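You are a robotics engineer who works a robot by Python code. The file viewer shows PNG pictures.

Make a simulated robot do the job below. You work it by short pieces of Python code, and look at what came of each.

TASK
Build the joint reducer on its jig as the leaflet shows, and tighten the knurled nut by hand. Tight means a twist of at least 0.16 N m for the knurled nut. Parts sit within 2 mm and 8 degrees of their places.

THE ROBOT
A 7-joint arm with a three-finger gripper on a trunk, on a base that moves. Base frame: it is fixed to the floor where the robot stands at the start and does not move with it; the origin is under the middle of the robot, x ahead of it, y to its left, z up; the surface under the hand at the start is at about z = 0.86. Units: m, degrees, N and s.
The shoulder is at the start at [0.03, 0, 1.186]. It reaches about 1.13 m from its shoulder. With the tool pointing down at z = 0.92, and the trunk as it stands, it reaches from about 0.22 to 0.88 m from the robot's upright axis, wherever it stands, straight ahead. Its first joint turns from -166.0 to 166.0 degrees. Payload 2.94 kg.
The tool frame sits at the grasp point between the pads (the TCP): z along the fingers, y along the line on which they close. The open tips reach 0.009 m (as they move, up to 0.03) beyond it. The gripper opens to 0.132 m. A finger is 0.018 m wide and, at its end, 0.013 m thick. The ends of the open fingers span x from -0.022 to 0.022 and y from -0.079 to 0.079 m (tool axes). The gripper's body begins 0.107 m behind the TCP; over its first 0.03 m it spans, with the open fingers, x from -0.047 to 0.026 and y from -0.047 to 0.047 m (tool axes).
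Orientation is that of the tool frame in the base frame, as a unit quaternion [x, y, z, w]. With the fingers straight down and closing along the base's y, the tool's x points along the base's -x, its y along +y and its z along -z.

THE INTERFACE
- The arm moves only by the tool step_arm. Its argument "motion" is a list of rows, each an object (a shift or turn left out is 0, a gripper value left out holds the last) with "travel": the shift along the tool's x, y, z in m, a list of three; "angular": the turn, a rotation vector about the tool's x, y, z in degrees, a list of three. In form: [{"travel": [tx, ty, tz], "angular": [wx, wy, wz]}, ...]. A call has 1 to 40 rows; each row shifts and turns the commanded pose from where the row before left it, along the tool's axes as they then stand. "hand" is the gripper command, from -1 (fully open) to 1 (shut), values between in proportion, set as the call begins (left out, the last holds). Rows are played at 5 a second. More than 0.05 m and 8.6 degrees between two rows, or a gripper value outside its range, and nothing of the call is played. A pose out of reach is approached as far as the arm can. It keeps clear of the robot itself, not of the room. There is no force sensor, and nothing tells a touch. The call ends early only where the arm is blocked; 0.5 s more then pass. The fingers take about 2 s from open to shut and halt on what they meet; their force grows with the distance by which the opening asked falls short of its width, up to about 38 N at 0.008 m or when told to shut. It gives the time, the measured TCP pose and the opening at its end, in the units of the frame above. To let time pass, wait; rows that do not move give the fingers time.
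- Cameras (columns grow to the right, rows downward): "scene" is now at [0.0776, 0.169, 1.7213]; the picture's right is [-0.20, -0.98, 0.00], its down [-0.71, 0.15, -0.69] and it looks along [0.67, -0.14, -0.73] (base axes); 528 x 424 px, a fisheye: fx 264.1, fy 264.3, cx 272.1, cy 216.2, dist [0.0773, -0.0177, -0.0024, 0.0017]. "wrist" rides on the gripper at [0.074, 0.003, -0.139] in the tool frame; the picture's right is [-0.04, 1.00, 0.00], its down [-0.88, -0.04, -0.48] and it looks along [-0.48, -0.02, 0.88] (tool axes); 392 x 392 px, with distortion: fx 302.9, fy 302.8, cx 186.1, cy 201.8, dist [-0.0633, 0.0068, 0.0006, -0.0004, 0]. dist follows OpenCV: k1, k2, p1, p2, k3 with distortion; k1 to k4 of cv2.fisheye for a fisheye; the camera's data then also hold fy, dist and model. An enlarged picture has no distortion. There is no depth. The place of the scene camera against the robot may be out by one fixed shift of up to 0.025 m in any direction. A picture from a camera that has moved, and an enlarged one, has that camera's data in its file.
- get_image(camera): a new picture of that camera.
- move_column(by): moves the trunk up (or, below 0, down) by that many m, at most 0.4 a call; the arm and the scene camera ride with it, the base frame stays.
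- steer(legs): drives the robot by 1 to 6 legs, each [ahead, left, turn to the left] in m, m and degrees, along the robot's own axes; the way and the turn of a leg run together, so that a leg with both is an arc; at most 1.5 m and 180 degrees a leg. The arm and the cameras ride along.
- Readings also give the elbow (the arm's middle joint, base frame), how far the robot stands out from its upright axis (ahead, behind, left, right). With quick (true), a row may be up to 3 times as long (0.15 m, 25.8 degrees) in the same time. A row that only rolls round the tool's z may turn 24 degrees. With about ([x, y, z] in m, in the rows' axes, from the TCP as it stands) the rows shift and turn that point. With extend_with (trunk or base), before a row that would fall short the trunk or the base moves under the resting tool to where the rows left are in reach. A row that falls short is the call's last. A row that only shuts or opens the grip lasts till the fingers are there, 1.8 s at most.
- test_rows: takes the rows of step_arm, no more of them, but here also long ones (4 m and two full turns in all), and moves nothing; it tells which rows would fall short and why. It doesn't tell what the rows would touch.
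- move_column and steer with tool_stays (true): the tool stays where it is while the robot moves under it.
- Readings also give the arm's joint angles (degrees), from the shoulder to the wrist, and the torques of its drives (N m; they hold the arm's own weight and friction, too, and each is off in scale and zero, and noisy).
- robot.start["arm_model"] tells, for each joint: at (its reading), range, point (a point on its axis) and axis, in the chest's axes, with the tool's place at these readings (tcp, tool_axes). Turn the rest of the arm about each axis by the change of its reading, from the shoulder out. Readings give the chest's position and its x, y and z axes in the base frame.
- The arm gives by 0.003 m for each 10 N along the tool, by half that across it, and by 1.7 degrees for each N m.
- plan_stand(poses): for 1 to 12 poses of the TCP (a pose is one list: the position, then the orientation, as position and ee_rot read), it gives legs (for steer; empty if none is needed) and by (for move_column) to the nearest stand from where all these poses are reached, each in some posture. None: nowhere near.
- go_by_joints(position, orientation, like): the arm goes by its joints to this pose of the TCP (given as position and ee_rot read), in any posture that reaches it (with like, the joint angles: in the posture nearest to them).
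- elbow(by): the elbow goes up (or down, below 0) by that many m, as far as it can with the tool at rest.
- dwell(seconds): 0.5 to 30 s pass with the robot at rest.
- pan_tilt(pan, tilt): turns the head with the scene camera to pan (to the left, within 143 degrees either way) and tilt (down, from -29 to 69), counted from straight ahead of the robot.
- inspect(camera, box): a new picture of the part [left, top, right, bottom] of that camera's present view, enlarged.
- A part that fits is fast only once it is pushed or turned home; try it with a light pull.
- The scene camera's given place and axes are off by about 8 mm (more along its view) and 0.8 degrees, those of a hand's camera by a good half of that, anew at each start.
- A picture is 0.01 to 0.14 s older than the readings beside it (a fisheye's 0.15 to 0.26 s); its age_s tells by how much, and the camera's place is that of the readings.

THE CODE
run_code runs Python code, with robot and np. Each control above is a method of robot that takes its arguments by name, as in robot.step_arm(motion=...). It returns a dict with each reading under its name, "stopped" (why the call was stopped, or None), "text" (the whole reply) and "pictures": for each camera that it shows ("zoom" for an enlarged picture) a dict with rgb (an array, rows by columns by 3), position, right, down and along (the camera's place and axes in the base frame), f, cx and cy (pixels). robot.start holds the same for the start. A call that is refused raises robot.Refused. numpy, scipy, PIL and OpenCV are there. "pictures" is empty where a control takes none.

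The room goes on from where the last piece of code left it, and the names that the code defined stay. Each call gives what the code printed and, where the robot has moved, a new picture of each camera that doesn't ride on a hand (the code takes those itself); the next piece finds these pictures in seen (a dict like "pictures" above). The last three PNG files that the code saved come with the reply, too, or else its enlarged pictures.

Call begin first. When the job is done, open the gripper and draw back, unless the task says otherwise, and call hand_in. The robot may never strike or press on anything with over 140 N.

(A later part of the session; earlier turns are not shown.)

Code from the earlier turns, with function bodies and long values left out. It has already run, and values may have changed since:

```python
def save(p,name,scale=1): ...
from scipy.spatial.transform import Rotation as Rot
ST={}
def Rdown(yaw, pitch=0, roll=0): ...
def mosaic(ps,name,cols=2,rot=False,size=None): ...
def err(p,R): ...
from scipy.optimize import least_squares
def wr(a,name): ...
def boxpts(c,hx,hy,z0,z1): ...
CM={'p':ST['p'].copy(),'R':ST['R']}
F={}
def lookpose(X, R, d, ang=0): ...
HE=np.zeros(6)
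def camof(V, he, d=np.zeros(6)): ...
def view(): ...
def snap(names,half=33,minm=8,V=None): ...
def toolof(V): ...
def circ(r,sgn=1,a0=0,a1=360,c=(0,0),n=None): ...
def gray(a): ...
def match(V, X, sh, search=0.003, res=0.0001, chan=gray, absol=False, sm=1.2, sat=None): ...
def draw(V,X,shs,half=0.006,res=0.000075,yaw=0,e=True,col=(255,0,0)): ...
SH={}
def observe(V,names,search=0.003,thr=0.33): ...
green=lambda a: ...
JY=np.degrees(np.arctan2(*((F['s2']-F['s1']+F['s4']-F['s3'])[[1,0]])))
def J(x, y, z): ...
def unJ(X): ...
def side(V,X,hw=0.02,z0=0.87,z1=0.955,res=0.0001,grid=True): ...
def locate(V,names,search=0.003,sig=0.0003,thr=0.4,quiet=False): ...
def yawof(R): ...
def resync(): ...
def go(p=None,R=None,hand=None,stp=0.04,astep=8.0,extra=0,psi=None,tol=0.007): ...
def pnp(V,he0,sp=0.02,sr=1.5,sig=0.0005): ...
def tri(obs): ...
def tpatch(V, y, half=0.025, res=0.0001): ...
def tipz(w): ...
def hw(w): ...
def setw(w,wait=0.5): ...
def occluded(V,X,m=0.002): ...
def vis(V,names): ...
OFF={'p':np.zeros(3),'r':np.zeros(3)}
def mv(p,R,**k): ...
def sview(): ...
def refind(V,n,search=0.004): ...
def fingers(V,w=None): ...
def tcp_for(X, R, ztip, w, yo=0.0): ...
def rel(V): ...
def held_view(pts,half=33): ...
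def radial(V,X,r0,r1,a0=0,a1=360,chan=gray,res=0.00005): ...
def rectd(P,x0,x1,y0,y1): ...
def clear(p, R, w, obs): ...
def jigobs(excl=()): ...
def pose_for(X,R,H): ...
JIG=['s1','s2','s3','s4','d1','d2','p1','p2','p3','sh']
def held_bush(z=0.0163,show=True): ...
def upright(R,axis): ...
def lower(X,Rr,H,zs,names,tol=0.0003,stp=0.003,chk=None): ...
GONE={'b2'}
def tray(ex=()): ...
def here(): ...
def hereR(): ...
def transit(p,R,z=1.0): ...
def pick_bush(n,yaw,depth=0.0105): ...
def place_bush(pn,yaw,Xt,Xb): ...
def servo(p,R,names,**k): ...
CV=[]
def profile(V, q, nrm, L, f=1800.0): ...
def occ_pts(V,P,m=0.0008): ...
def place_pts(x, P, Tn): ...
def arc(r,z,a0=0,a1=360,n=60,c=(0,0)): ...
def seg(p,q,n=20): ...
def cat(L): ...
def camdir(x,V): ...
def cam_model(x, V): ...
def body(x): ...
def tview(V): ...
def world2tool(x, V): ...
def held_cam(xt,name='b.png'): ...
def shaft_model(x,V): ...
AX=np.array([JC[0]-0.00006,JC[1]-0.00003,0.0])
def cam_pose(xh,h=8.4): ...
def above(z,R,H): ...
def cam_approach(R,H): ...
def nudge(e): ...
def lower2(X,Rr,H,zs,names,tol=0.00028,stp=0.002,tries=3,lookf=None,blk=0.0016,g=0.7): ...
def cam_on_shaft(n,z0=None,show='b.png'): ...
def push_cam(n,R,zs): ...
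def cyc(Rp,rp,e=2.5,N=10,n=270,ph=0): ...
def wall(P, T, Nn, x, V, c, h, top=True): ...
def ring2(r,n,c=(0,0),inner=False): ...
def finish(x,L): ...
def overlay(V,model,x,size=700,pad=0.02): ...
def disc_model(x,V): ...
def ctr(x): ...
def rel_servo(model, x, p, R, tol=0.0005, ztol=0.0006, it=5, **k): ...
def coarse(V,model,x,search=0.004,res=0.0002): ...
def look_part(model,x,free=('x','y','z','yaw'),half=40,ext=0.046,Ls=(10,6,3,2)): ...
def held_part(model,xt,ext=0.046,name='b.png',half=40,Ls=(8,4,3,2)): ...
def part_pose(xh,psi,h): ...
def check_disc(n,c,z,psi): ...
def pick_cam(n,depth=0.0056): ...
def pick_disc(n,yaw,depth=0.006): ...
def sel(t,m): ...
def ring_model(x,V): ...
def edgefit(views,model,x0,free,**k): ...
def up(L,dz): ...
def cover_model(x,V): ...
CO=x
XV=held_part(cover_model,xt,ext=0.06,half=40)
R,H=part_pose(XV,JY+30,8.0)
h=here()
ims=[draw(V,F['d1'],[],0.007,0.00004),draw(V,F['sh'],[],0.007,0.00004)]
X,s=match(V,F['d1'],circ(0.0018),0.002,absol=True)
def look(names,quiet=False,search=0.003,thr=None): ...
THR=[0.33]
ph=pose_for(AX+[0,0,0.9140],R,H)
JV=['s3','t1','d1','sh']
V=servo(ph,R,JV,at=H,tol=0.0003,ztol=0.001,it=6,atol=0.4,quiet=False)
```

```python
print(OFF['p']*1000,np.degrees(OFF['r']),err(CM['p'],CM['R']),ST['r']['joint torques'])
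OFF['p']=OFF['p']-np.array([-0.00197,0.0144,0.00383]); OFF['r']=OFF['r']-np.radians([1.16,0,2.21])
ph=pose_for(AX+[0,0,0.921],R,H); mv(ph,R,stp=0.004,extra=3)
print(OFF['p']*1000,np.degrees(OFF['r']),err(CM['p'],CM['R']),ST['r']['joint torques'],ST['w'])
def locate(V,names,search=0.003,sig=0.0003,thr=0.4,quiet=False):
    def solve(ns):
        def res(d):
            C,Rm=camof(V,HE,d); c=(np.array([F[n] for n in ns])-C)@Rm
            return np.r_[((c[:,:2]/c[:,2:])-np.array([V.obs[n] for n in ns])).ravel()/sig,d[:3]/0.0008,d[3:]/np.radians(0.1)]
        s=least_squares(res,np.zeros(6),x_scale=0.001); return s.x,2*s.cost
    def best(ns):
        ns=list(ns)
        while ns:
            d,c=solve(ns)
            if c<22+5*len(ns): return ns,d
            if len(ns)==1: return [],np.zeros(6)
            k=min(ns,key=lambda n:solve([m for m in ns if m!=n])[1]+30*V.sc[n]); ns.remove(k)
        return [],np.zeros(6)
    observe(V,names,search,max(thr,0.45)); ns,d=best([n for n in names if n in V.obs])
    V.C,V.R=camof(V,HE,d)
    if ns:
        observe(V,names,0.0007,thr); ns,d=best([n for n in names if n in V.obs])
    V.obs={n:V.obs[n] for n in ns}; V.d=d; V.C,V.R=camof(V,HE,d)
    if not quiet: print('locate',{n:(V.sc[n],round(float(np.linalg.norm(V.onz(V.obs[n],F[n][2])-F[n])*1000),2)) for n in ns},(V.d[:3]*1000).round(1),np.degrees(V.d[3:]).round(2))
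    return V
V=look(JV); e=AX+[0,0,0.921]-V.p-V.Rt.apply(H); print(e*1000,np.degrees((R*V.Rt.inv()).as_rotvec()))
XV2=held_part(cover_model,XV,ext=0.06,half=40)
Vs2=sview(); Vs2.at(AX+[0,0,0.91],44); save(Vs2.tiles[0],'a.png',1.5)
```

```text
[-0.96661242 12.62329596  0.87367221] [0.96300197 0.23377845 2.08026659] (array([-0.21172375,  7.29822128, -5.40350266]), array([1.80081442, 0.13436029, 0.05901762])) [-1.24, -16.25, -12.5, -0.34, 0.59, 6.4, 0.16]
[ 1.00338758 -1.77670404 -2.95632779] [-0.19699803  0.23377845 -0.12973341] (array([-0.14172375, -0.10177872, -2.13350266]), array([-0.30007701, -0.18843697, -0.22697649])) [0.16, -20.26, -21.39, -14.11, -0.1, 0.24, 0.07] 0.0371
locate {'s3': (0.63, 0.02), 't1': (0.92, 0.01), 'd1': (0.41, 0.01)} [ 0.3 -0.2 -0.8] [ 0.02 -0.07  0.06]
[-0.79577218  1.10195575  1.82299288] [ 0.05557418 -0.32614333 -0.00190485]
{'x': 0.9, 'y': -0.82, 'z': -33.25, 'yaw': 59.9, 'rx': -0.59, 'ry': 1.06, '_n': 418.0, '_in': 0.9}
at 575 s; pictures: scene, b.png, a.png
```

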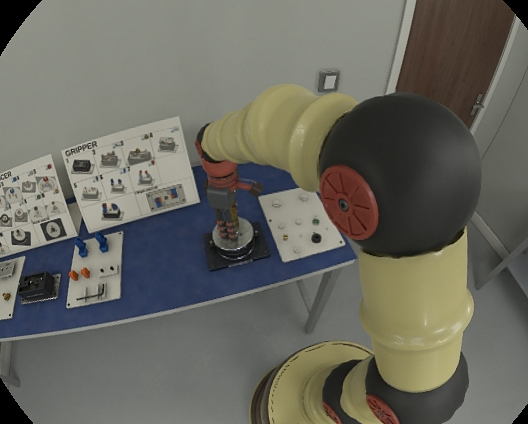

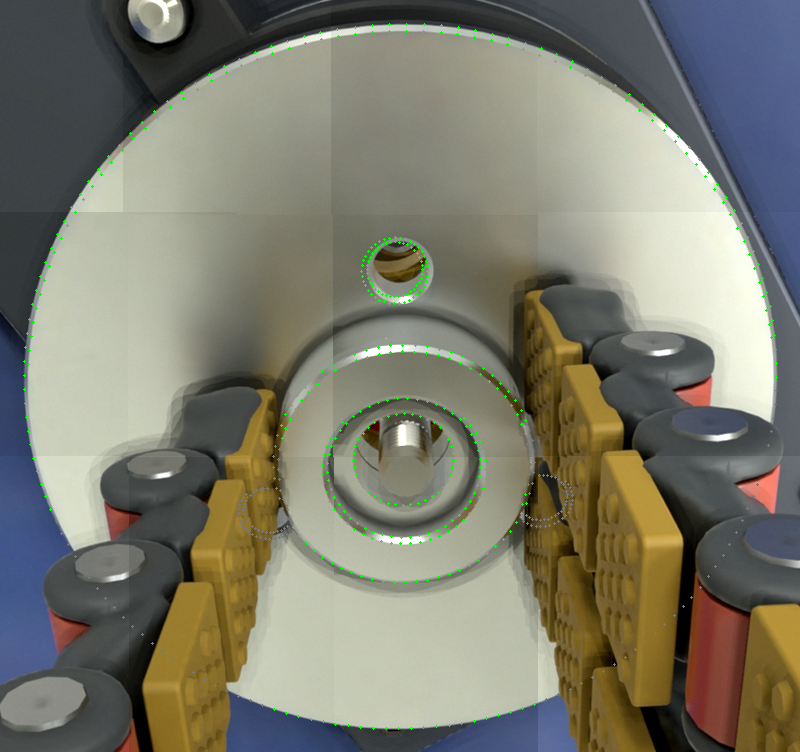

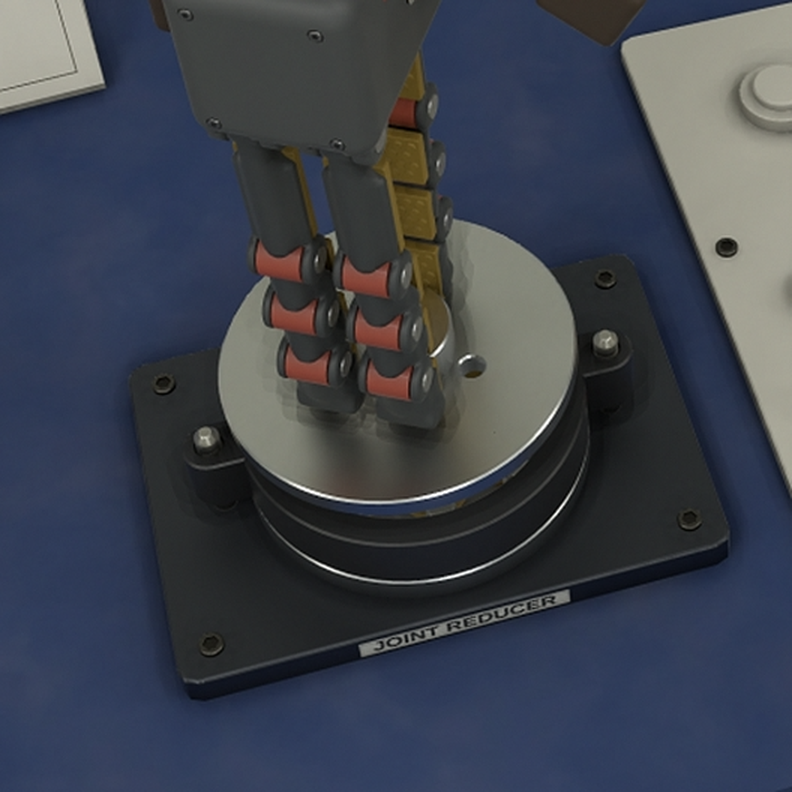

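```python
def refit_cover(x0,name='b.png',yaws=(-3,-2,-1,0,1)):
    T=tview(view()); T.cover(boxpts(ctr(x0),0.06,0.06,ctr(x0)[2]-0.009,ctr(x0)[2]),half=40); T.at(ctr(x0)+[-0.012,0,0.005]); best=None
    for dy in yaws:
        x=dict(x0); x['yaw']+=dy; x=edgefit([T],cover_model,x,['x','y','z','yaw','rx','ry'],Ls=(5,3,2),verbose=False)
        if best is None or x['_in']*x['_n']>best['_in']*best['_n']: best=x
    print({k:round(float(best[k]),2) for k in ('x','y','z','yaw','rx','ry','_n','_in')})
    a=overlay(T,cover_model,best,1600); h,w=a.shape[:2]; wr(a[int(h*.25):int(h*.85),int(w*.25):int(w*.75)],name); return best
XV2=refit_cover(XV2)
```

```text
{'x': 0.9, 'y': -0.81, 'z': -33.24, 'yaw': 58.1, 'rx': -0.62, 'ry': 1.08, '_n': 452.0, '_in': 0.95}
at 575 s; pictures: b.png
```

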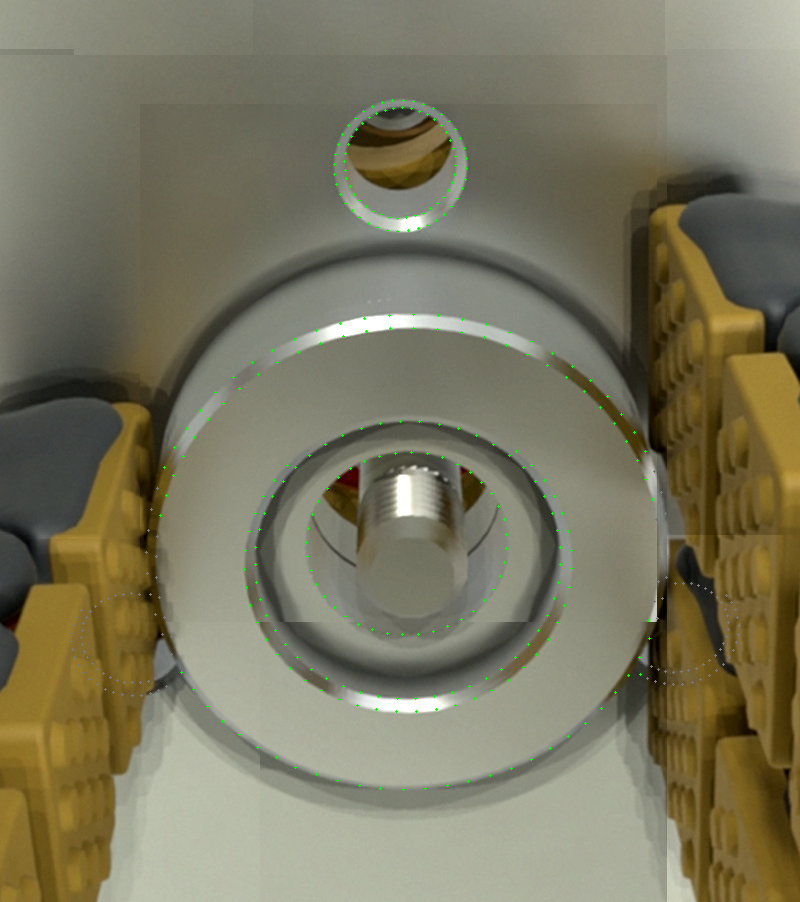

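```python
def _servo(p,R,names,tol=0.00035,ztol=0.0007,atol=0.55,it=5,quiet=True,maxc=0.005,at=None,lookf=None):
    at=np.zeros(3) if at is None else np.array(at); tot=np.zeros(3)
    for i in range(it+1):
        V=(lookf or look)(names,quiet=quiet); a=(R*V.Rt.inv()).as_rotvec(); e=np.array(p)+R.apply(at)-V.p-V.Rt.apply(at)
        print('servo',(e*1000).round(2),np.degrees(a).round(2),len(V.obs),'t6',ST['r']['joint torques'][5]); V.e=e
        if (np.linalg.norm(e[:2])<tol and abs(e[2])<ztol and np.degrees(np.abs(a).max())<atol) or i==it: break
        assert np.linalg.norm(e)<maxc and len(V.obs)>=2 and np.degrees(np.abs(a).max())<1.2 and np.linalg.norm(tot)<0.005
        g=1.0 if np.linalg.norm(e)>0.0015 else 0.7
        a=a*0.7*(np.degrees(np.abs(a))>atol*0.7); e=e*g-np.cross(a,R.apply(at)); tot+=e
        OFF['p']=OFF['p']+e; OFF['r']=OFF['r']+a
        go(CM['p']+e,Rot.from_rotvec(a)*CM['R'],extra=2,tol=0.012)
    return V
XV=XV2; R,H=part_pose(XV,JY+30,8.0)
ph=pose_for(AX+[0,0,0.921],R,H); mv(ph,R,extra=2)
V=servo(ph,R,JV,at=H,tol=0.0006,ztol=0.001,it=3,quiet=False)
ph=pose_for(AX+[0,0,0.9137],R,H); mv(ph,R,stp=0.004,extra=2)
V=servo(ph,R,JV,at=H,tol=0.0003,ztol=0.001,it=6,atol=0.45,quiet=False)
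V.at(F['p1']); X,s=match(V,F['p1'],search=0.001,**SH['p1']); print((X-F['p1'])*1000,s)
mosaic([draw(V,F['p1'],[SH['p1']['sh']],0.008,0.00004),draw(V,F['sh'],[SH['sh']['sh']],0.008,0.00004)],'a.png',2)
XV2=refit_cover(XV,yaws=(0,))
```

```text
locate {'s3': (0.62, 0.04), 't1': (0.92, 0.01), 'd1': (0.42, 0.02)} [-0.7  0.4 -0.4] [ 0.04 -0.04  0.06]
servo [-0.41  1.5   1.82] [ 0.14 -0.07  0.11] 3 t6 0.25
locate {'s3': (0.62, 0.03), 't1': (0.92, 0.03), 'd1': (0.42, 0.04), 'sh': (0.35, 0.02)} [-0.6  1.2 -0.9] [0.07 0.01 0.05]
servo [ 0.14  0.4  -0.37] [ 0.2  -0.04  0.14] 4 t6 0.23
locate {'s3': (0.63, 0.02), 'd1': (0.41, 0.02), 'sh': (0.36, 0.02)} [0.2 0.4 0.4] [-0.01  0.05  0.03]
servo [0.01 0.2  0.47] [ 0.29 -0.06  0.21] 3 t6 0.18
[ 0.52 -0.06  0.  ] 0.2032279790580342
{'x': 0.9, 'y': -0.82, 'z': -33.24, 'yaw': 58.09, 'rx': -0.62, 'ry': 1.07, '_n': 448.0, '_in': 0.97}
at 577 s; pictures: scene, a.png, b.png
```

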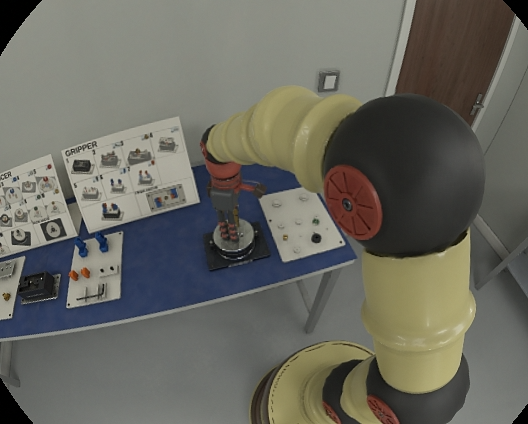

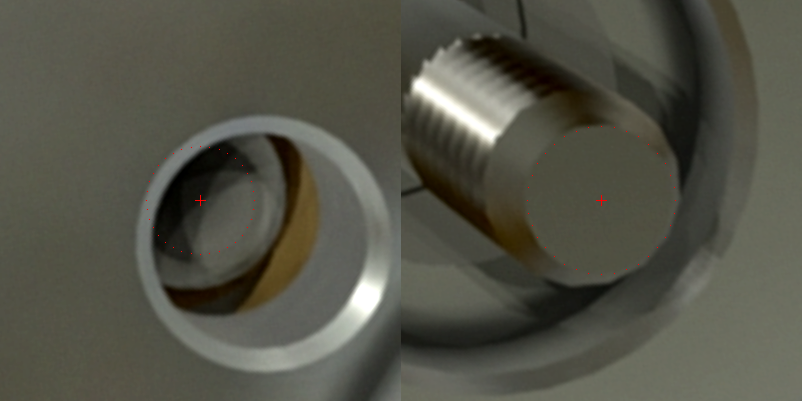

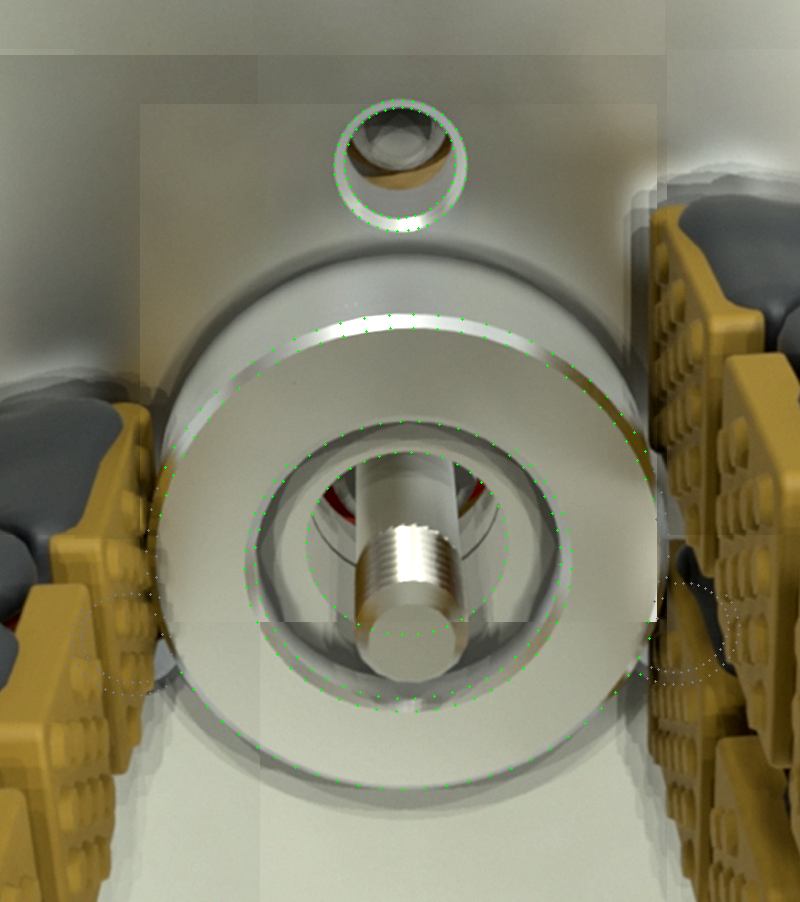

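```python
V,ok=lower2(AX,R,H,[0.9105,0.908,0.9055,0.9035],JV,tol=0.0004,tries=1,blk=0.0018)
print(ok,ST['r']['joint torques']); XV2=refit_cover(XV,yaws=(0,))
```

```text
z 910.5 err [-0.5  -0.07 -0.13] [ 0.24 -0.15  0.17] 3 w 0.0371 [-20.82, -21.87, -13.82]
z 910.5 err [ 0.13 -0.74  0.3 ] [ 0.24 -0.13  0.16] 3 w 0.0371 [-19.62, -21.71, -13.68]
z 908.0 err [ 0.04 -0.38 -0.29] [ 0.24 -0.13  0.19] 3 w 0.0371 [-20.14, -21.59, -14.0]
z 905.5 err [ 0.06 -0.23 -0.8 ] [ 0.38 -0.09  0.15] 3 w 0.0371 [-19.45, -21.25, -13.14]
z 903.5 err [-0.25 -0.13 -0.62] [ 0.31 -0.28  0.12] 3 w 0.0371 [-20.71, -21.03, -12.55]
True [-0.65, -20.71, -21.03, -12.55, 0.22, 0.5, 0.18]
{'x': 0.9, 'y': -0.82, 'z': -33.23, 'yaw': 58.12, 'rx': -0.6, 'ry': 1.07, '_n': 444.0, '_in': 0.96}
at 581 s; pictures: scene, b.png
```

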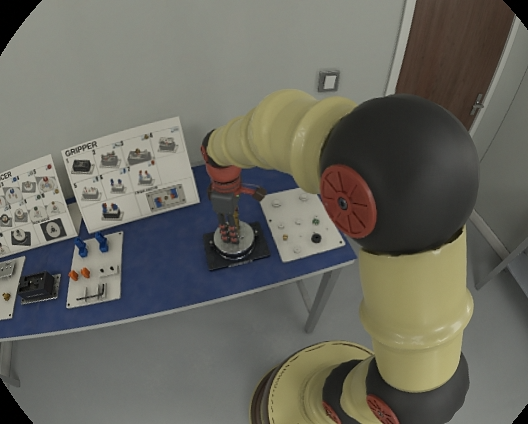

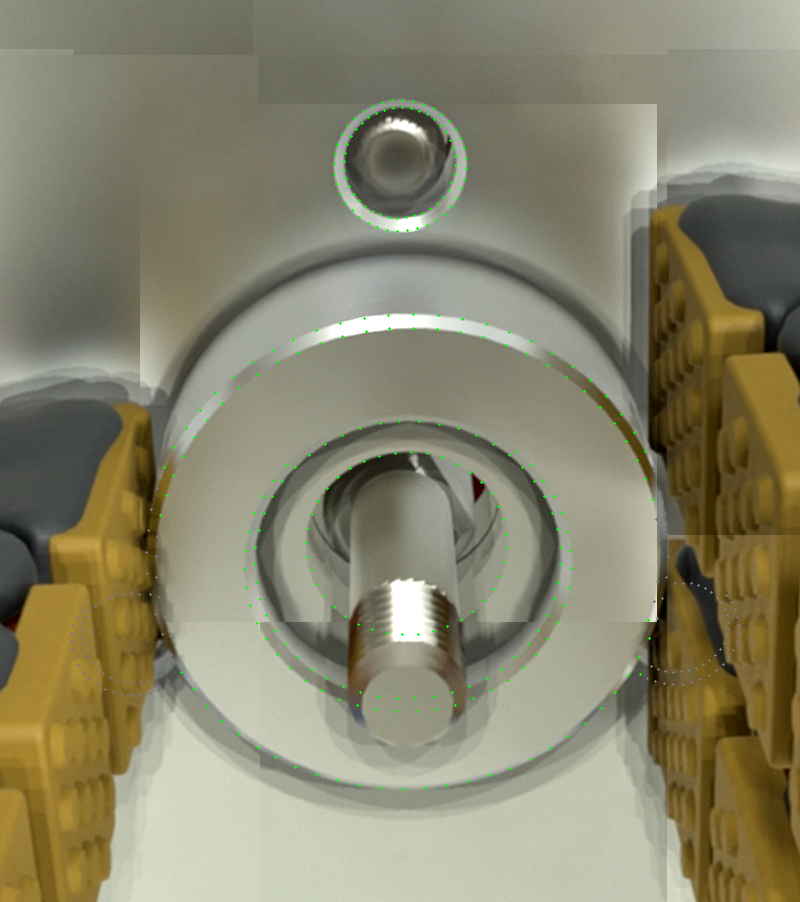

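```python
print(setw(0.054)); h=here(); R=Rdown(-36.5); mv([h[0],h[1],0.985],R,stp=0.012,extra=2)
THR[0]=0.4
R=Rdown(-96); mv(lookpose(J(0,0,0.91),R,0.225,10),R,extra=2); setw(0.12)
def check_cover():
    V=look(JIG); V.cover(boxpts(AX,0.06,0.06,0.905,0.912),half=45); V.at(AX+[0,0,0.925])
    x=dict(CO); x.update(x=AX[0]*1000,y=AX[1]*1000,z=911.2,yaw=JY+30,rx=0,ry=0)
    x=edgefit([V],cover_model,x,['x','y','z','yaw'],Ls=(10,6,4)); x=edgefit([V],cover_model,x,['x','y','z','yaw','rx','ry'],Ls=(4,3,2)); print(unJ(ctr(x)),x['yaw']-JY-30)
    wr(overlay(V,cover_model,x,900),'b.png'); return x
xc=check_cover()
Vs2=sview(); Vs2.at(AX+[0,0,0.90],44); save(Vs2.tiles[0],'a.png',1.5)
```

```text
0.0536
locate {'s1': (0.54, 0.03), 's2': (0.53, 0.05), 's3': (0.56, 0.04), 's4': (0.57, 0.04), 'd2': (0.48, 0.09)} [ 1.4 -0.1  0.3] [-0.08  0.05 -0.05]
{'x': 678.55, 'y': 46.72, 'z': 911.17, 'yaw': 23.69, '_n': 652.0, '_in': 0.84}
{'x': 678.55, 'y': 46.73, 'z': 911.13, 'yaw': 23.68, 'rx': 0.16, 'ry': 0.06, '_n': 630.0, '_in': 0.94}
[  0.1939141    0.24456267 911.13494632] 0.06091680126220922
at 588 s; pictures: scene, b.png, a.png
```

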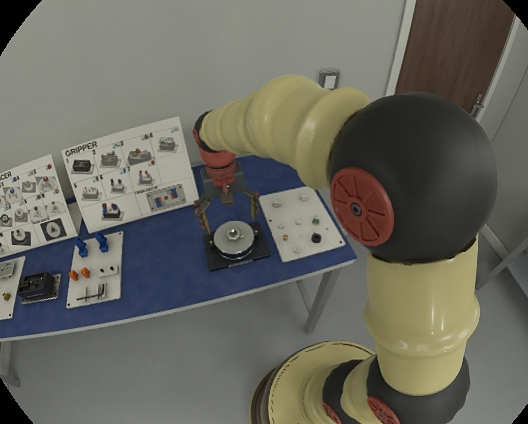

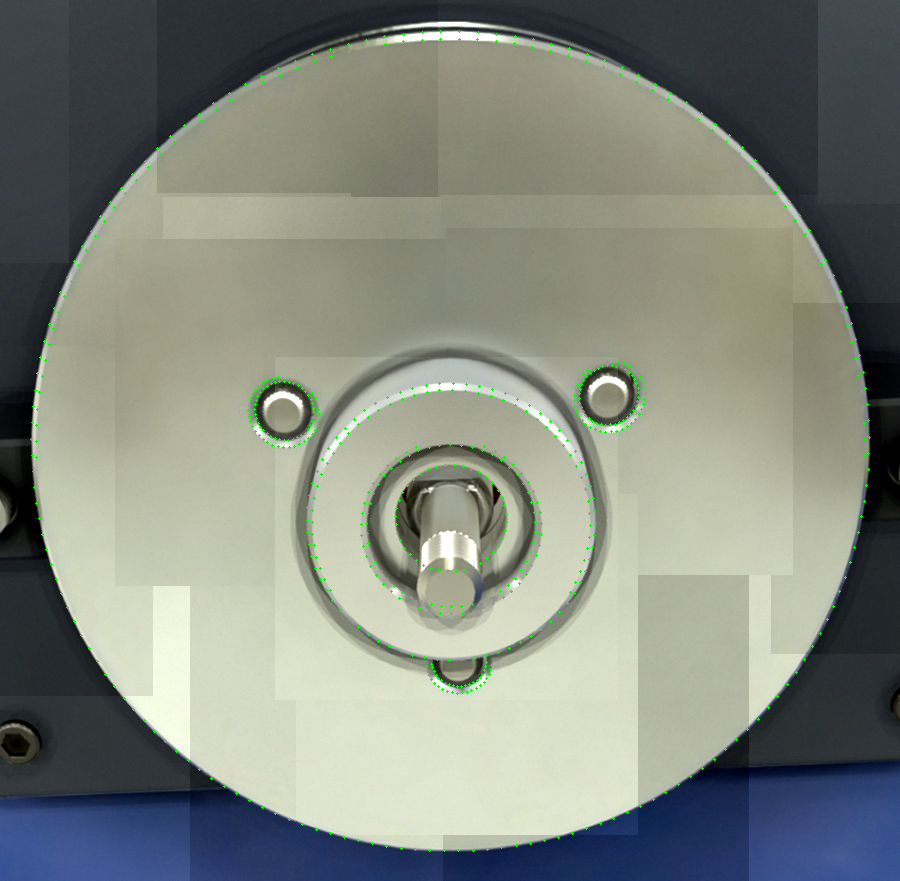

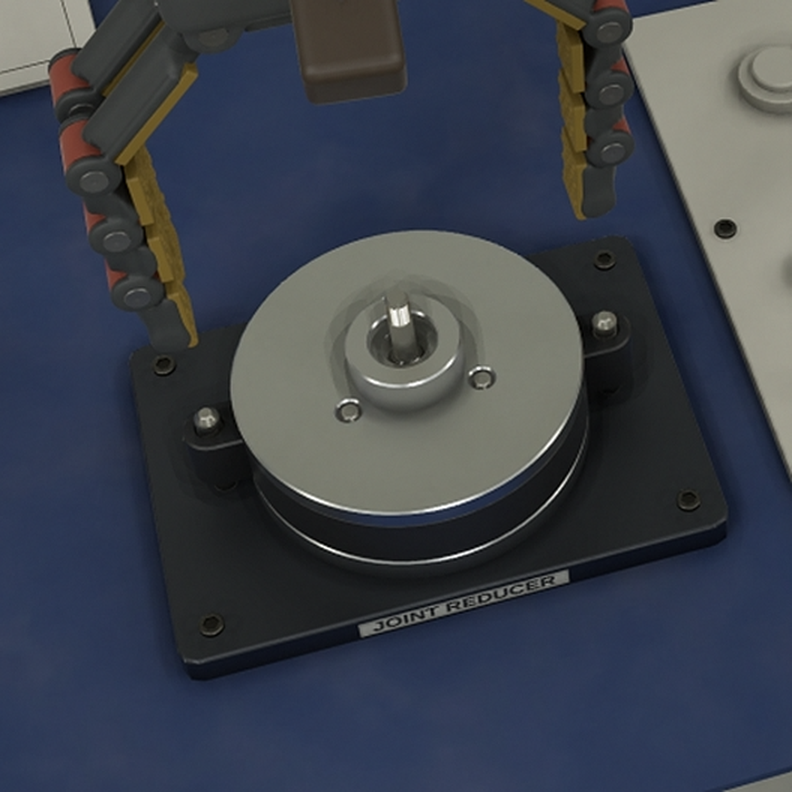

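```python
def circs(spec):
    def model(x,V):
        L=[]; cd=camdir(x,V)
        for rk,zk,side_ in spec:
            r=x[rk] if isinstance(rk,str) else rk; z=x[zk] if isinstance(zk,str) else zk
            if side_=='all': L.append(arc(r,z,n=70))
            elif side_=='near': L.append(arc(r,z,cd-60,cd+60,30))
            else: L.append(arc(r,z,cd+110,cd+250,36))
        return place_pts(x,*cat(L))
    return model
brg_model=circs([('g0',0,'all'),('g1',0,'all'),('R','zc','far'),('R','zb','near'),('r','zr','near')])
R=Rdown(-111); w0=0.032; B=F['brg'].copy()
p=tcp_for(B,R,B[2]+0.012,w0); transit(p,R); setw(w0); mv(p,R,stp=0.02,extra=2)
V=servo(p,R,tray(),tol=0.0007,ztol=0.001,it=3,quiet=False); V.at(B)
X,s=refind(V,'brg'); print(radial(V,X,0.003,0.012))
x=dict(x=X[0]*1000,y=X[1]*1000,z=B[2]*1000,yaw=0,rx=0,ry=0,g0=6.05,g1=9.25,R=11.0,zc=-0.3,zb=-6.4,r=4.1,zr=-0.3)
x=edgefit([V],brg_model,x,['x','y','g0','g1','zc','zb','r'],Ls=(4,3,2)); BR=x
wr(overlay(V,brg_model,x,900,pad=0.05),'a.png'); save(V.base,'b.png',1.5)
```

```text
locate {'t2': (0.93, 0.04), 'spc': (0.44, 0.04), 'brg': (0.82, 0.13), 'nut': (0.6, 0.04)} [-0.3 -1.  -0.3] [ 0.08 -0.12 -0.01]
servo [-0.88  0.84  0.21] [0.01 0.05 0.14] 4 t6 0.14
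locate {'t2': (0.92, 0.11), 'spc': (0.48, 0.07), 'brg': (0.82, 0.13), 'nut': (0.59, 0.13)} [-0.7  1.3 -1.4] [-0.04 -0.17  0.08]
servo [ 0.2  -0.25 -1.07] [0.21 0.08 0.08] 4 t6 0.27
locate {'spc': (0.47, 0.03), 'brg': (0.82, 0.07), 'nut': (0.59, 0.02)} [-1.7  0.3  0.5] [ 0.05 -0.05 -0.19]
servo [-0.05 -0.26  0.14] [ 0.18 -0.05  0.19] 3 t6 0.23
refind brg [ 0.02 -0.06  0.  ] 0.89
[(np.float64(4.05), 4.51), (np.float64(4.5), 3.12), (np.float64(5.85), 10.23), (np.float64(6.15), 3.93), (np.float64(9.25), 4.79), (np.float64(9.9), 9.28), (np.float64(11.05), 6.79)]
{'x': 412.64, 'y': 66.35, 'g0': 6.14, 'g1': 9.22, 'zc': 0.04, 'zb': -6.85, 'r': 4.04, '_n': 223.0, '_in': 0.84}
at 597 s; pictures: scene, a.png, b.png
```

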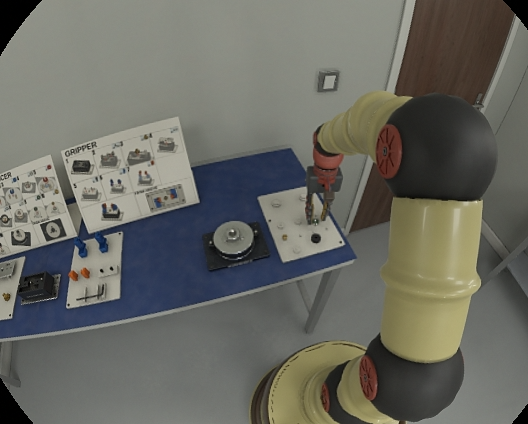

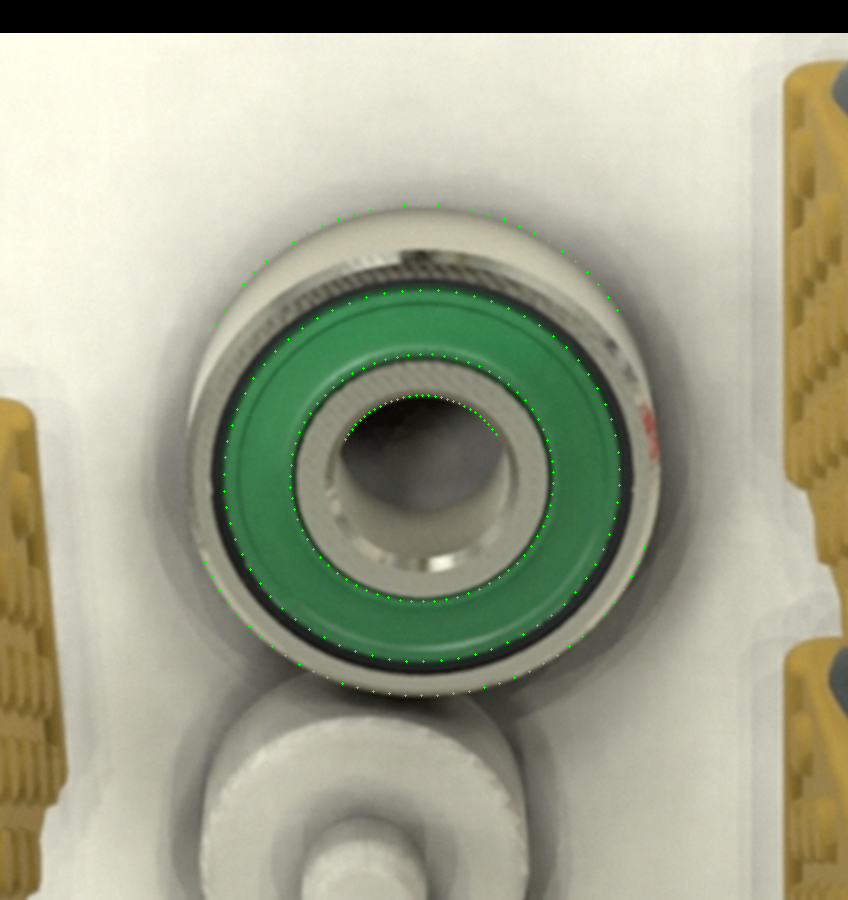

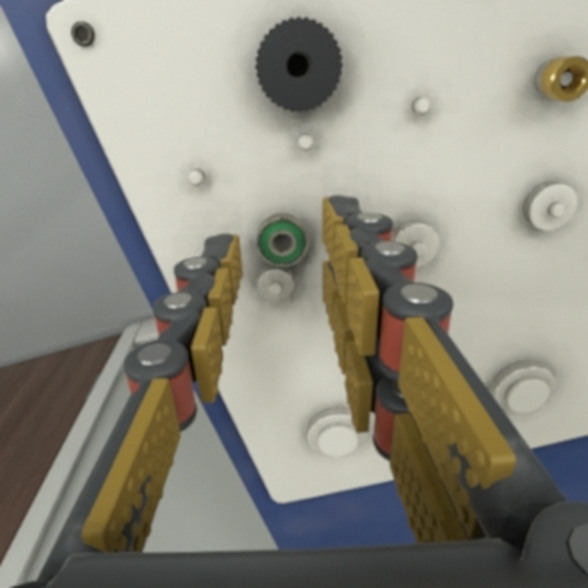

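```python
setw(0.029); B=ctr(BR)
pg=tcp_for(B,R,B[2]-0.0039,0.0213,yo=0.0004)+R.apply([0.0003,0,0]); mv(pg+[0,0,0.0015],R,stp=0.006,extra=2)
V=servo(pg+[0,0,0.0015],R,tray(),tol=0.0006,ztol=0.0007,it=4); mv(pg,R,extra=2)
V=servo(pg,R,tray(),tol=0.0006,ztol=0.0005,it=5); X,s=refind(V,'brg'); print(ST['r']['joint torques'])
assert s>0.6 and np.linalg.norm(X-F['brg'])<0.001
setw(0.025); print('w',setw(0.0165))
V=look(tray(['brg'])); V.at(B); x1=edgefit([V],brg_model,coarse(V,brg_model,BR,0.002,0.0001),['x','y'],Ls=(6,3,2)); xt=world2tool(x1,V); print({k:round(xt[k],2) for k in('x','y','z')})
mv(pg+[0,0,0.010],R,stp=0.005); mv(pg+[0,0,0.05],R,extra=2); GONE.add('brg'); print('w',ST['w'])
def held_round(model,xt,name='b.png',zc=0.024):
    T=held_view([[0,0,zc]]); xh=edgefit([T],model,coarse(T,model,xt,0.0015,0.0001),['x','y'],Ls=(6,3,2))
    x6=edgefit([T],model,xh,['x','y','z','rx','ry'],Ls=(3,2)); wr(overlay(T,model,xh,700,pad=0.03),name); return xh,x6
XB,XB6=held_round(brg_model,xt)
```

```text
servo [-0.71 -1.09  0.8 ] [ 0.03 -0.28  0.05] 3 t6 0.14
servo [ 0.35 -0.27 -0.58] [ 0.14 -0.14  0.  ] 3 t6 0.12
servo [ 1.46 -0.01 -0.65] [ 0.24 -0.17  0.04] 3 t6 0.17
servo [-1.39 -0.08 -0.01] [ 0.12 -0.22  0.02] 3 t6 0.27
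servo [-0.01  0.52 -0.48] [ 0.13 -0.12  0.02] 3 t6 0.11
refind brg [ 0.18 -0.02  0.  ] 0.87
[-0.3, -21.21, -21.01, -11.86, -0.04, 0.11, 0.16]
w 0.0212
locate {'t2': (0.93, 0.02), 'nut': (0.59, 0.02)} [-0.6  0.4 -0.2] [-0.    0.04  0.19]
{'x': 412.38, 'y': 66.21, '_n': 199.0, '_in': 0.88}
{'x': np.float64(0.27), 'y': np.float64(-0.45), 'z': np.float64(-23.55)}
w 0.0212
{'x': 0.26, 'y': -0.45, '_n': 215.0, '_in': 0.8}
{'x': 0.74, 'y': -0.46, 'z': -24.69, 'rx': 0.32, 'ry': -0.01, '_n': 232.0, '_in': 0.85}
at 607 s; pictures: scene, b.png
```

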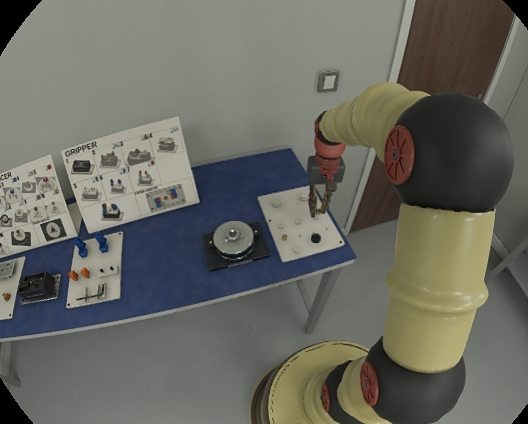

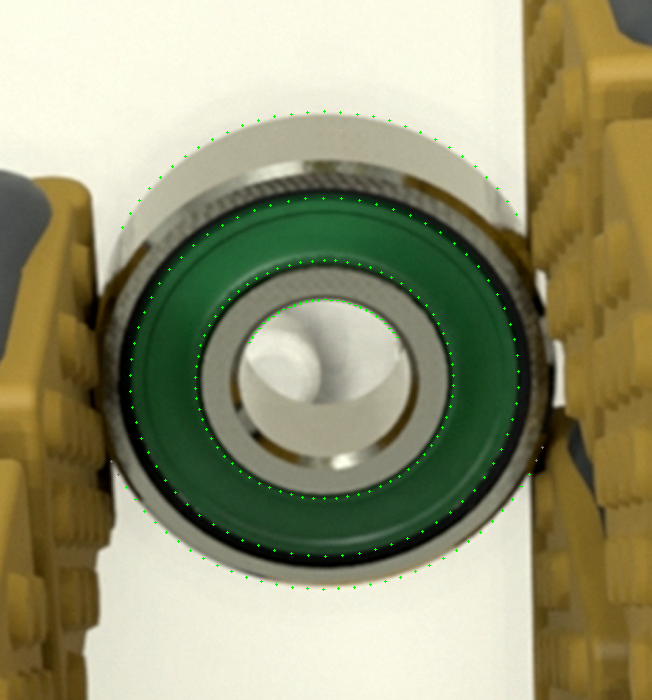

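```python
R=Rdown(-96); H=np.array([-XB['x'],XB['y'],-XB['z']+6.9])/1000
JB=['s1','s2','d1','d2','s3','s4']; THR[0]=0.38
ph=pose_for(AX+[0,0,0.960],R,H); transit(ph,R,z=1.01); mv(ph,R,stp=0.015,extra=2)
V=servo(ph,R,JB,at=H,tol=0.0008,ztol=0.001,it=3,quiet=False)
ph=pose_for(AX+[0,0,0.950],R,H); mv(ph,R,stp=0.005,extra=2)
V=servo(ph,R,JB,at=H,tol=0.0003,ztol=0.001,it=7)
V,ok=lower2(AX,R,H,[0.9465,0.9445,0.942],JB,tol=0.0003,tries=2)
XB2,_=held_round(brg_model,XB); print(ok)
```

```text
locate {'s1': (0.53, 0.01), 's2': (0.53, 0.08), 'd2': (0.48, 0.1), 's3': (0.57, 0.04)} [ 0.   0.3 -0.2] [-0.05  0.18 -0.03]
servo [-1.12  2.58 -1.39] [ 0.15 -0.14  0.31] 4 t6 0.29
locate {'s1': (0.54, 0.04), 's2': (0.52, 0.05), 'd1': (0.38, 0.04), 'd2': (0.48, 0.09), 's3': (0.57, 0.07)} [ 0.6  0.6 -0.1] [-0.03  0.02 -0.02]
servo [1.15 0.5  0.29] [ 0.2  -0.18  0.32] 5 t6 0.28
locate {'s1': (0.53, 0.03), 's2': (0.52, 0.04), 'd1': (0.39, 0.06), 'd2': (0.48, 0.07), 's3': (0.57, 0.07)} [ 0.3  1.  -0.3] [ 0.04 -0.02 -0.  ]
servo [-0.2  -0.76  0.58] [ 0.19 -0.22  0.34] 5 t6 0.09
servo [-0.56 -1.86  0.84] [ 0.22 -0.15  0.33] 5 t6 0.1
servo [ 0.74  0.21 -0.08] [ 0.19 -0.16  0.32] 5 t6 0.27
servo [ 0.33  0.25 -0.34] [ 0.23 -0.16  0.32] 5 t6 0.17
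servo [-0.09  0.08  0.43] [ 0.2  -0.19  0.32] 5 t6 0.28
z 946.5 err [ 0.73 -0.77 -0.78] [ 0.2  -0.15  0.31] 5 w 0.0212 [-18.77, -20.59, -13.45]
z 946.5 err [-0.57 -0.43 -1.07] [ 0.24 -0.19  0.31] 5 w 0.0212 [-19.44, -20.0, -12.92]
z 946.5 err [ 0.5   0.72 -0.58] [ 0.15 -0.19  0.32] 5 w 0.0212 [-19.6, -20.7, -13.23]
z 944.5 err [ 0.15  0.48 -0.77] [ 0.2  -0.13  0.31] 5 w 0.0212 [-19.47, -20.5, -13.15]
z 944.5 err [-0.2   0.3  -0.06] [ 0.21 -0.15  0.31] 5 w 0.0212 [-19.38, -20.28, -13.1]
z 944.5 err [ 0.16 -0.08 -0.42] [ 0.24 -0.12  0.32] 5 w 0.0212 [-18.82, -20.1, -12.7]
z 942.0 err [-0.24 -0.19 -0.14] [ 0.24 -0.24  0.34] 5 w 0.0212 [-19.55, -20.04, -12.35]
z 942.0 err [-0.24 -0.2  -0.17] [ 0.26 -0.24  0.34] 5 w 0.0212 [-19.31, -20.27, -12.6]
z 942.0 err [-0.25 -0.19 -0.14] [ 0.26 -0.25  0.34] 5 w 0.0212 [-19.23, -20.45, -12.71]
{'x': 0.3, 'y': -0.45, '_n': 217.0, '_in': 0.96}
{'x': 0.59, 'y': -0.45, 'z': -24.24, 'rx': 0.32, 'ry': 0.3, '_n': 227.0, '_in': 0.93}
True
at 624 s; pictures: scene, b.png
```

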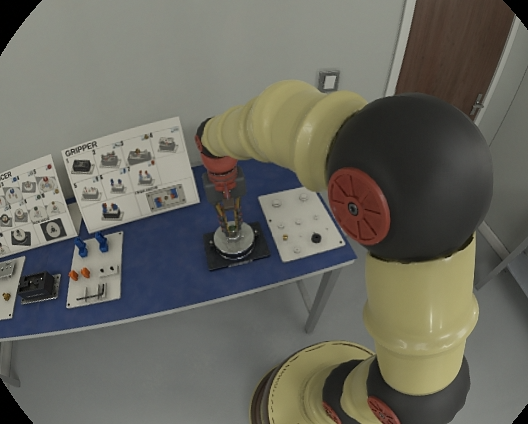

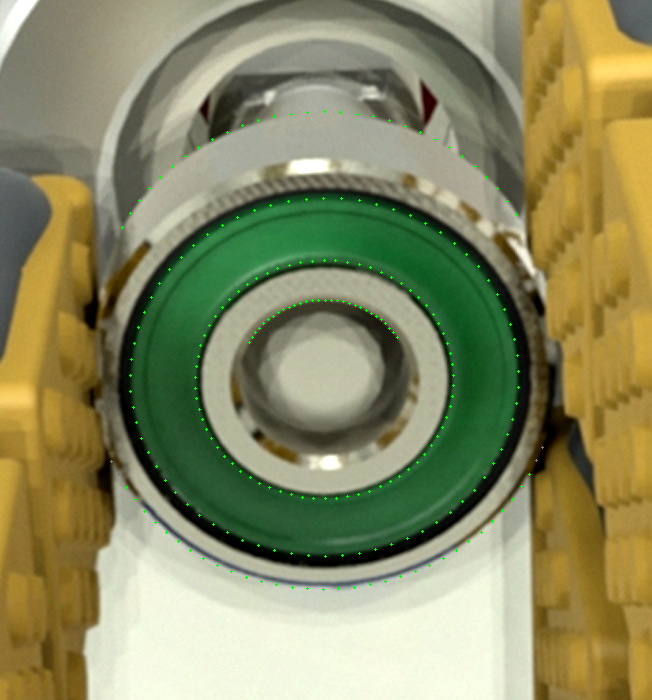

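```python
AP=AX+[0.00014,0.00012,0]
V,ok=lower2(AX,R,H,[0.937,0.932],JB,tol=0.0004,tries=1)
if ok: V,ok=lower2(AP,R,H,[0.927,0.9248,0.9236],JB,tol=0.0003,tries=1)
XB2,_=held_round(brg_model,XB); print(ok)
```

```text
z 937.0 err [ 0.14 -0.04  0.13] [ 0.19 -0.19  0.33] 5 w 0.0212 [-19.51, -20.53, -12.56]
z 932.0 err [ 0.23  0.06 -0.39] [ 0.24 -0.1   0.32] 5 w 0.0212 [-19.42, -20.13, -11.99]
z 927.0 err [ 0.42  0.14 -0.51] [ 0.25 -0.05  0.31] 5 w 0.0212 [-19.39, -19.78, -11.74]
z 927.0 err [0.23 0.02 0.17] [ 0.23 -0.18  0.35] 5 w 0.0212 [-18.91, -19.93, -12.4]
z 924.8 err [-0.04  0.04 -0.16] [ 0.25 -0.22  0.33] 5 w 0.0212 [-19.46, -20.14, -12.13]
z 923.6 err [ 0.14  0.   -0.35] [ 0.31 -0.1   0.34] 5 w 0.0212 [-17.82, -19.23, -11.45]
{'x': -0.26, 'y': -0.45, '_n': 167.0, '_in': 0.58}
{'x': -0.59, 'y': -0.47, 'z': -22.75, 'rx': 0.83, 'ry': 0.69, '_n': 173.0, '_in': 0.64}
True
at 630 s; pictures: scene, b.png
```

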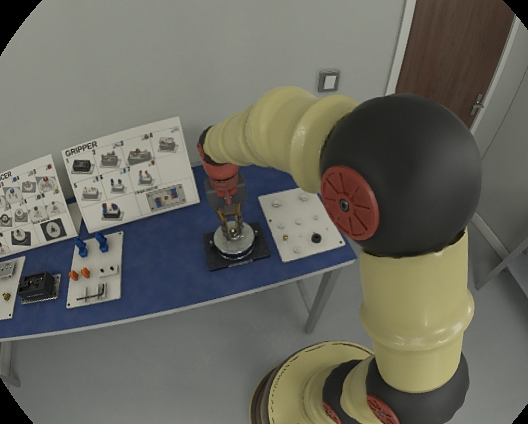

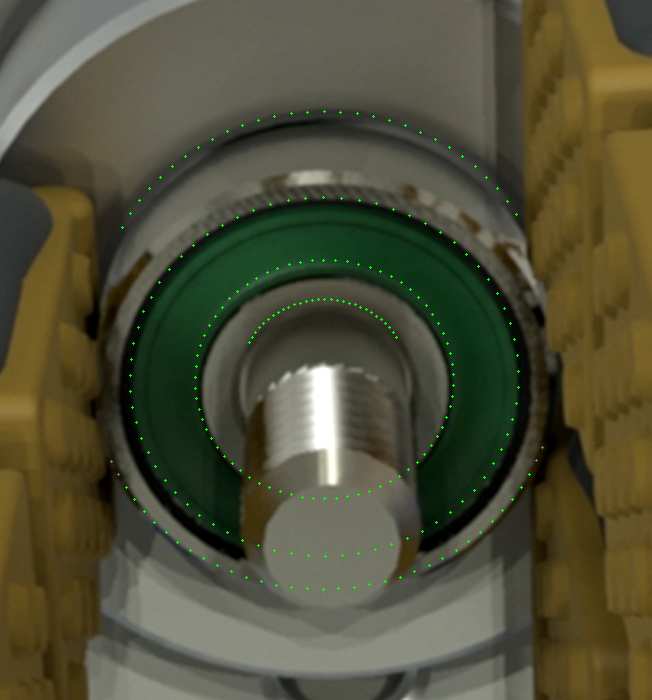

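```python
mv(here()+[0,0,0.0007],R,extra=1); print(setw(0.030,1.0)); h=here(); mv([h[0],h[1],0.985],R,stp=0.012,extra=2); setw(0.06)
def zscan(V,sh,z0,z1,chan=gray,absol=False,X=None,search=0.0004):
    X=AX if X is None else X
    sc=[(match(V,np.r_[X[:2],z],sh,search,0.0001,chan=chan,absol=absol),z) for z in np.arange(z0,z1,0.00025)]
    (P,s),z=max(sc,key=lambda t:t[0][1]); return unJ(P).round(2),round(float(s),2)
def tri_feat(views,X,**k):
    obs=[]
    for it in range(2):
        obs=[(V,V.n(match(V,X,search=0.003 if it==0 else 0.001,**k)[0])[0]) for V in views]; X,e=tri(obs)
    return X,e
V1=look(JB+['sh']); V1.at(AX+[0,0,0.928])
Vs2=sview(); Vs2.at(AX+[0,0,0.92],44)
print(zscan(V1,SH['brg']['sh'],0.925,0.934,green,search=0.0002))
mosaic([V1.tiles[-1],side(Vs2,AX,0.025,0.90,0.955)],'a.png',2,size=600)
```

```text
0.0304
locate {'s1': (0.54, 0.01), 's2': (0.52, 0.0), 'd1': (0.39, 0.02), 'sh': (0.4, 0.02)} [ 0.8  0.7 -0.7] [ 0.02 -0.02  0.05]
(array([ -0.03,  -0.05, 927.5 ]), 0.64)
at 635 s; pictures: scene, a.png
```

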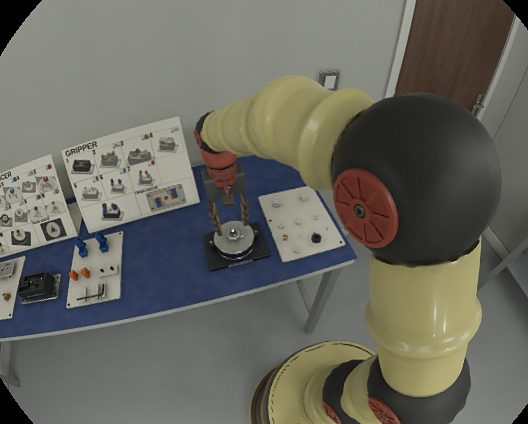

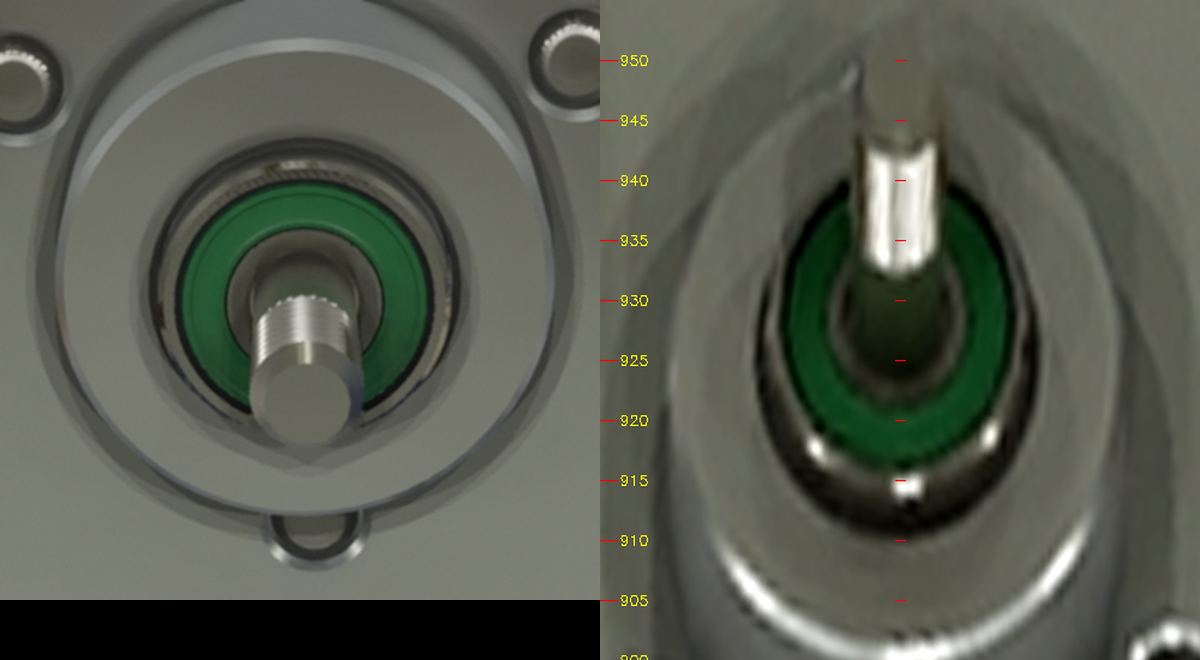

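```python
R=Rdown(-96); w0=0.026; B=F['spc'].copy()
p=tcp_for(B,R,B[2]+0.010,w0); transit(p,R); setw(w0); mv(p,R,stp=0.02,extra=2)
THR[0]=0.4
V=servo(p,R,tray(),tol=0.0007,ztol=0.001,it=3,quiet=False); V.at(B)
X,s=refind(V,'spc'); print(radial(V,X,0.003,0.009))
def spc_model(x,V):
    return finish(x,wall(*ring2(x['R'],60),x,V,x['c'],x['h'])+wall(*ring2(x['r'],40,inner=True),x,V,x['ci'],x['h'])[:2])
x=dict(x=X[0]*1000,y=X[1]*1000,z=880.2,yaw=0,rx=0,ry=0,R=7.45,c=0.6,h=9.0,r=4.1,ci=0.7)
for V_ in CV: V_.p,V_.Rt=toolof(V_)
x=edgefit([V]+CV,spc_model,x,['x','y','z'],Ls=(6,4),thr=0.4); x=edgefit([V]+CV,spc_model,x,['x','y','z','R','c','h','r','ci'],Ls=(4,3,2),thr=0.4); SPC=x
mosaic([overlay(V_,spc_model,x,600,pad=0.03) for V_ in [V]+CV],'a.png',3); save(V.base,'b.png',1.5)
```

```text
locate {'spc': (0.44, 0.22), 'nut': (0.73, 0.11), 's1': (0.55, 0.11)} [ 0.5  0.8 -0.6] [-0.04 -0.05 -0.16]
servo [ 1.74 -0.42 -0.78] [ 0.06 -0.13  0.4 ] 3 t6 0.14
locate {'spc': (0.44, 0.21), 'nut': (0.73, 0.09), 's1': (0.56, 0.12)} [-0.2  0.4 -0.6] [-0.03  0.15 -0.1 ]
servo [-0.64  0.3   0.71] [ 0.06 -0.3  -0.13] 3 t6 0.19
locate {'spc': (0.45, 0.23), 'nut': (0.74, 0.1), 's1': (0.55, 0.12)} [-0.7  0.5 -0.6] [-0.05  0.06 -0.07]
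servo [-0.32  0.16  0.64] [ 0.09 -0.2  -0.14] 3 t6 0.26
refind spc [0.   0.22 0.  ] 0.52
[(np.float64(3.25), 2.1), (np.float64(3.85), 3.5), (np.float64(4.3), 2.43), (np.float64(6.55), 1.16), (np.float64(7.35), 2.68), (np.float64(7.65), 1.46), (np.float64(8.8), 1.04)]
{'x': 531.29, 'y': 85.14, 'z': 880.39, '_n': 597.0, '_in': 0.79}
{'x': 531.29, 'y': 85.13, 'z': 880.37, 'R': 7.48, 'c': 0.59, 'h': 8.15, 'r': 4.1, 'ci': 0.6, '_n': 576.0, '_in': 0.96}
at 641 s; pictures: scene, a.png, b.png
```

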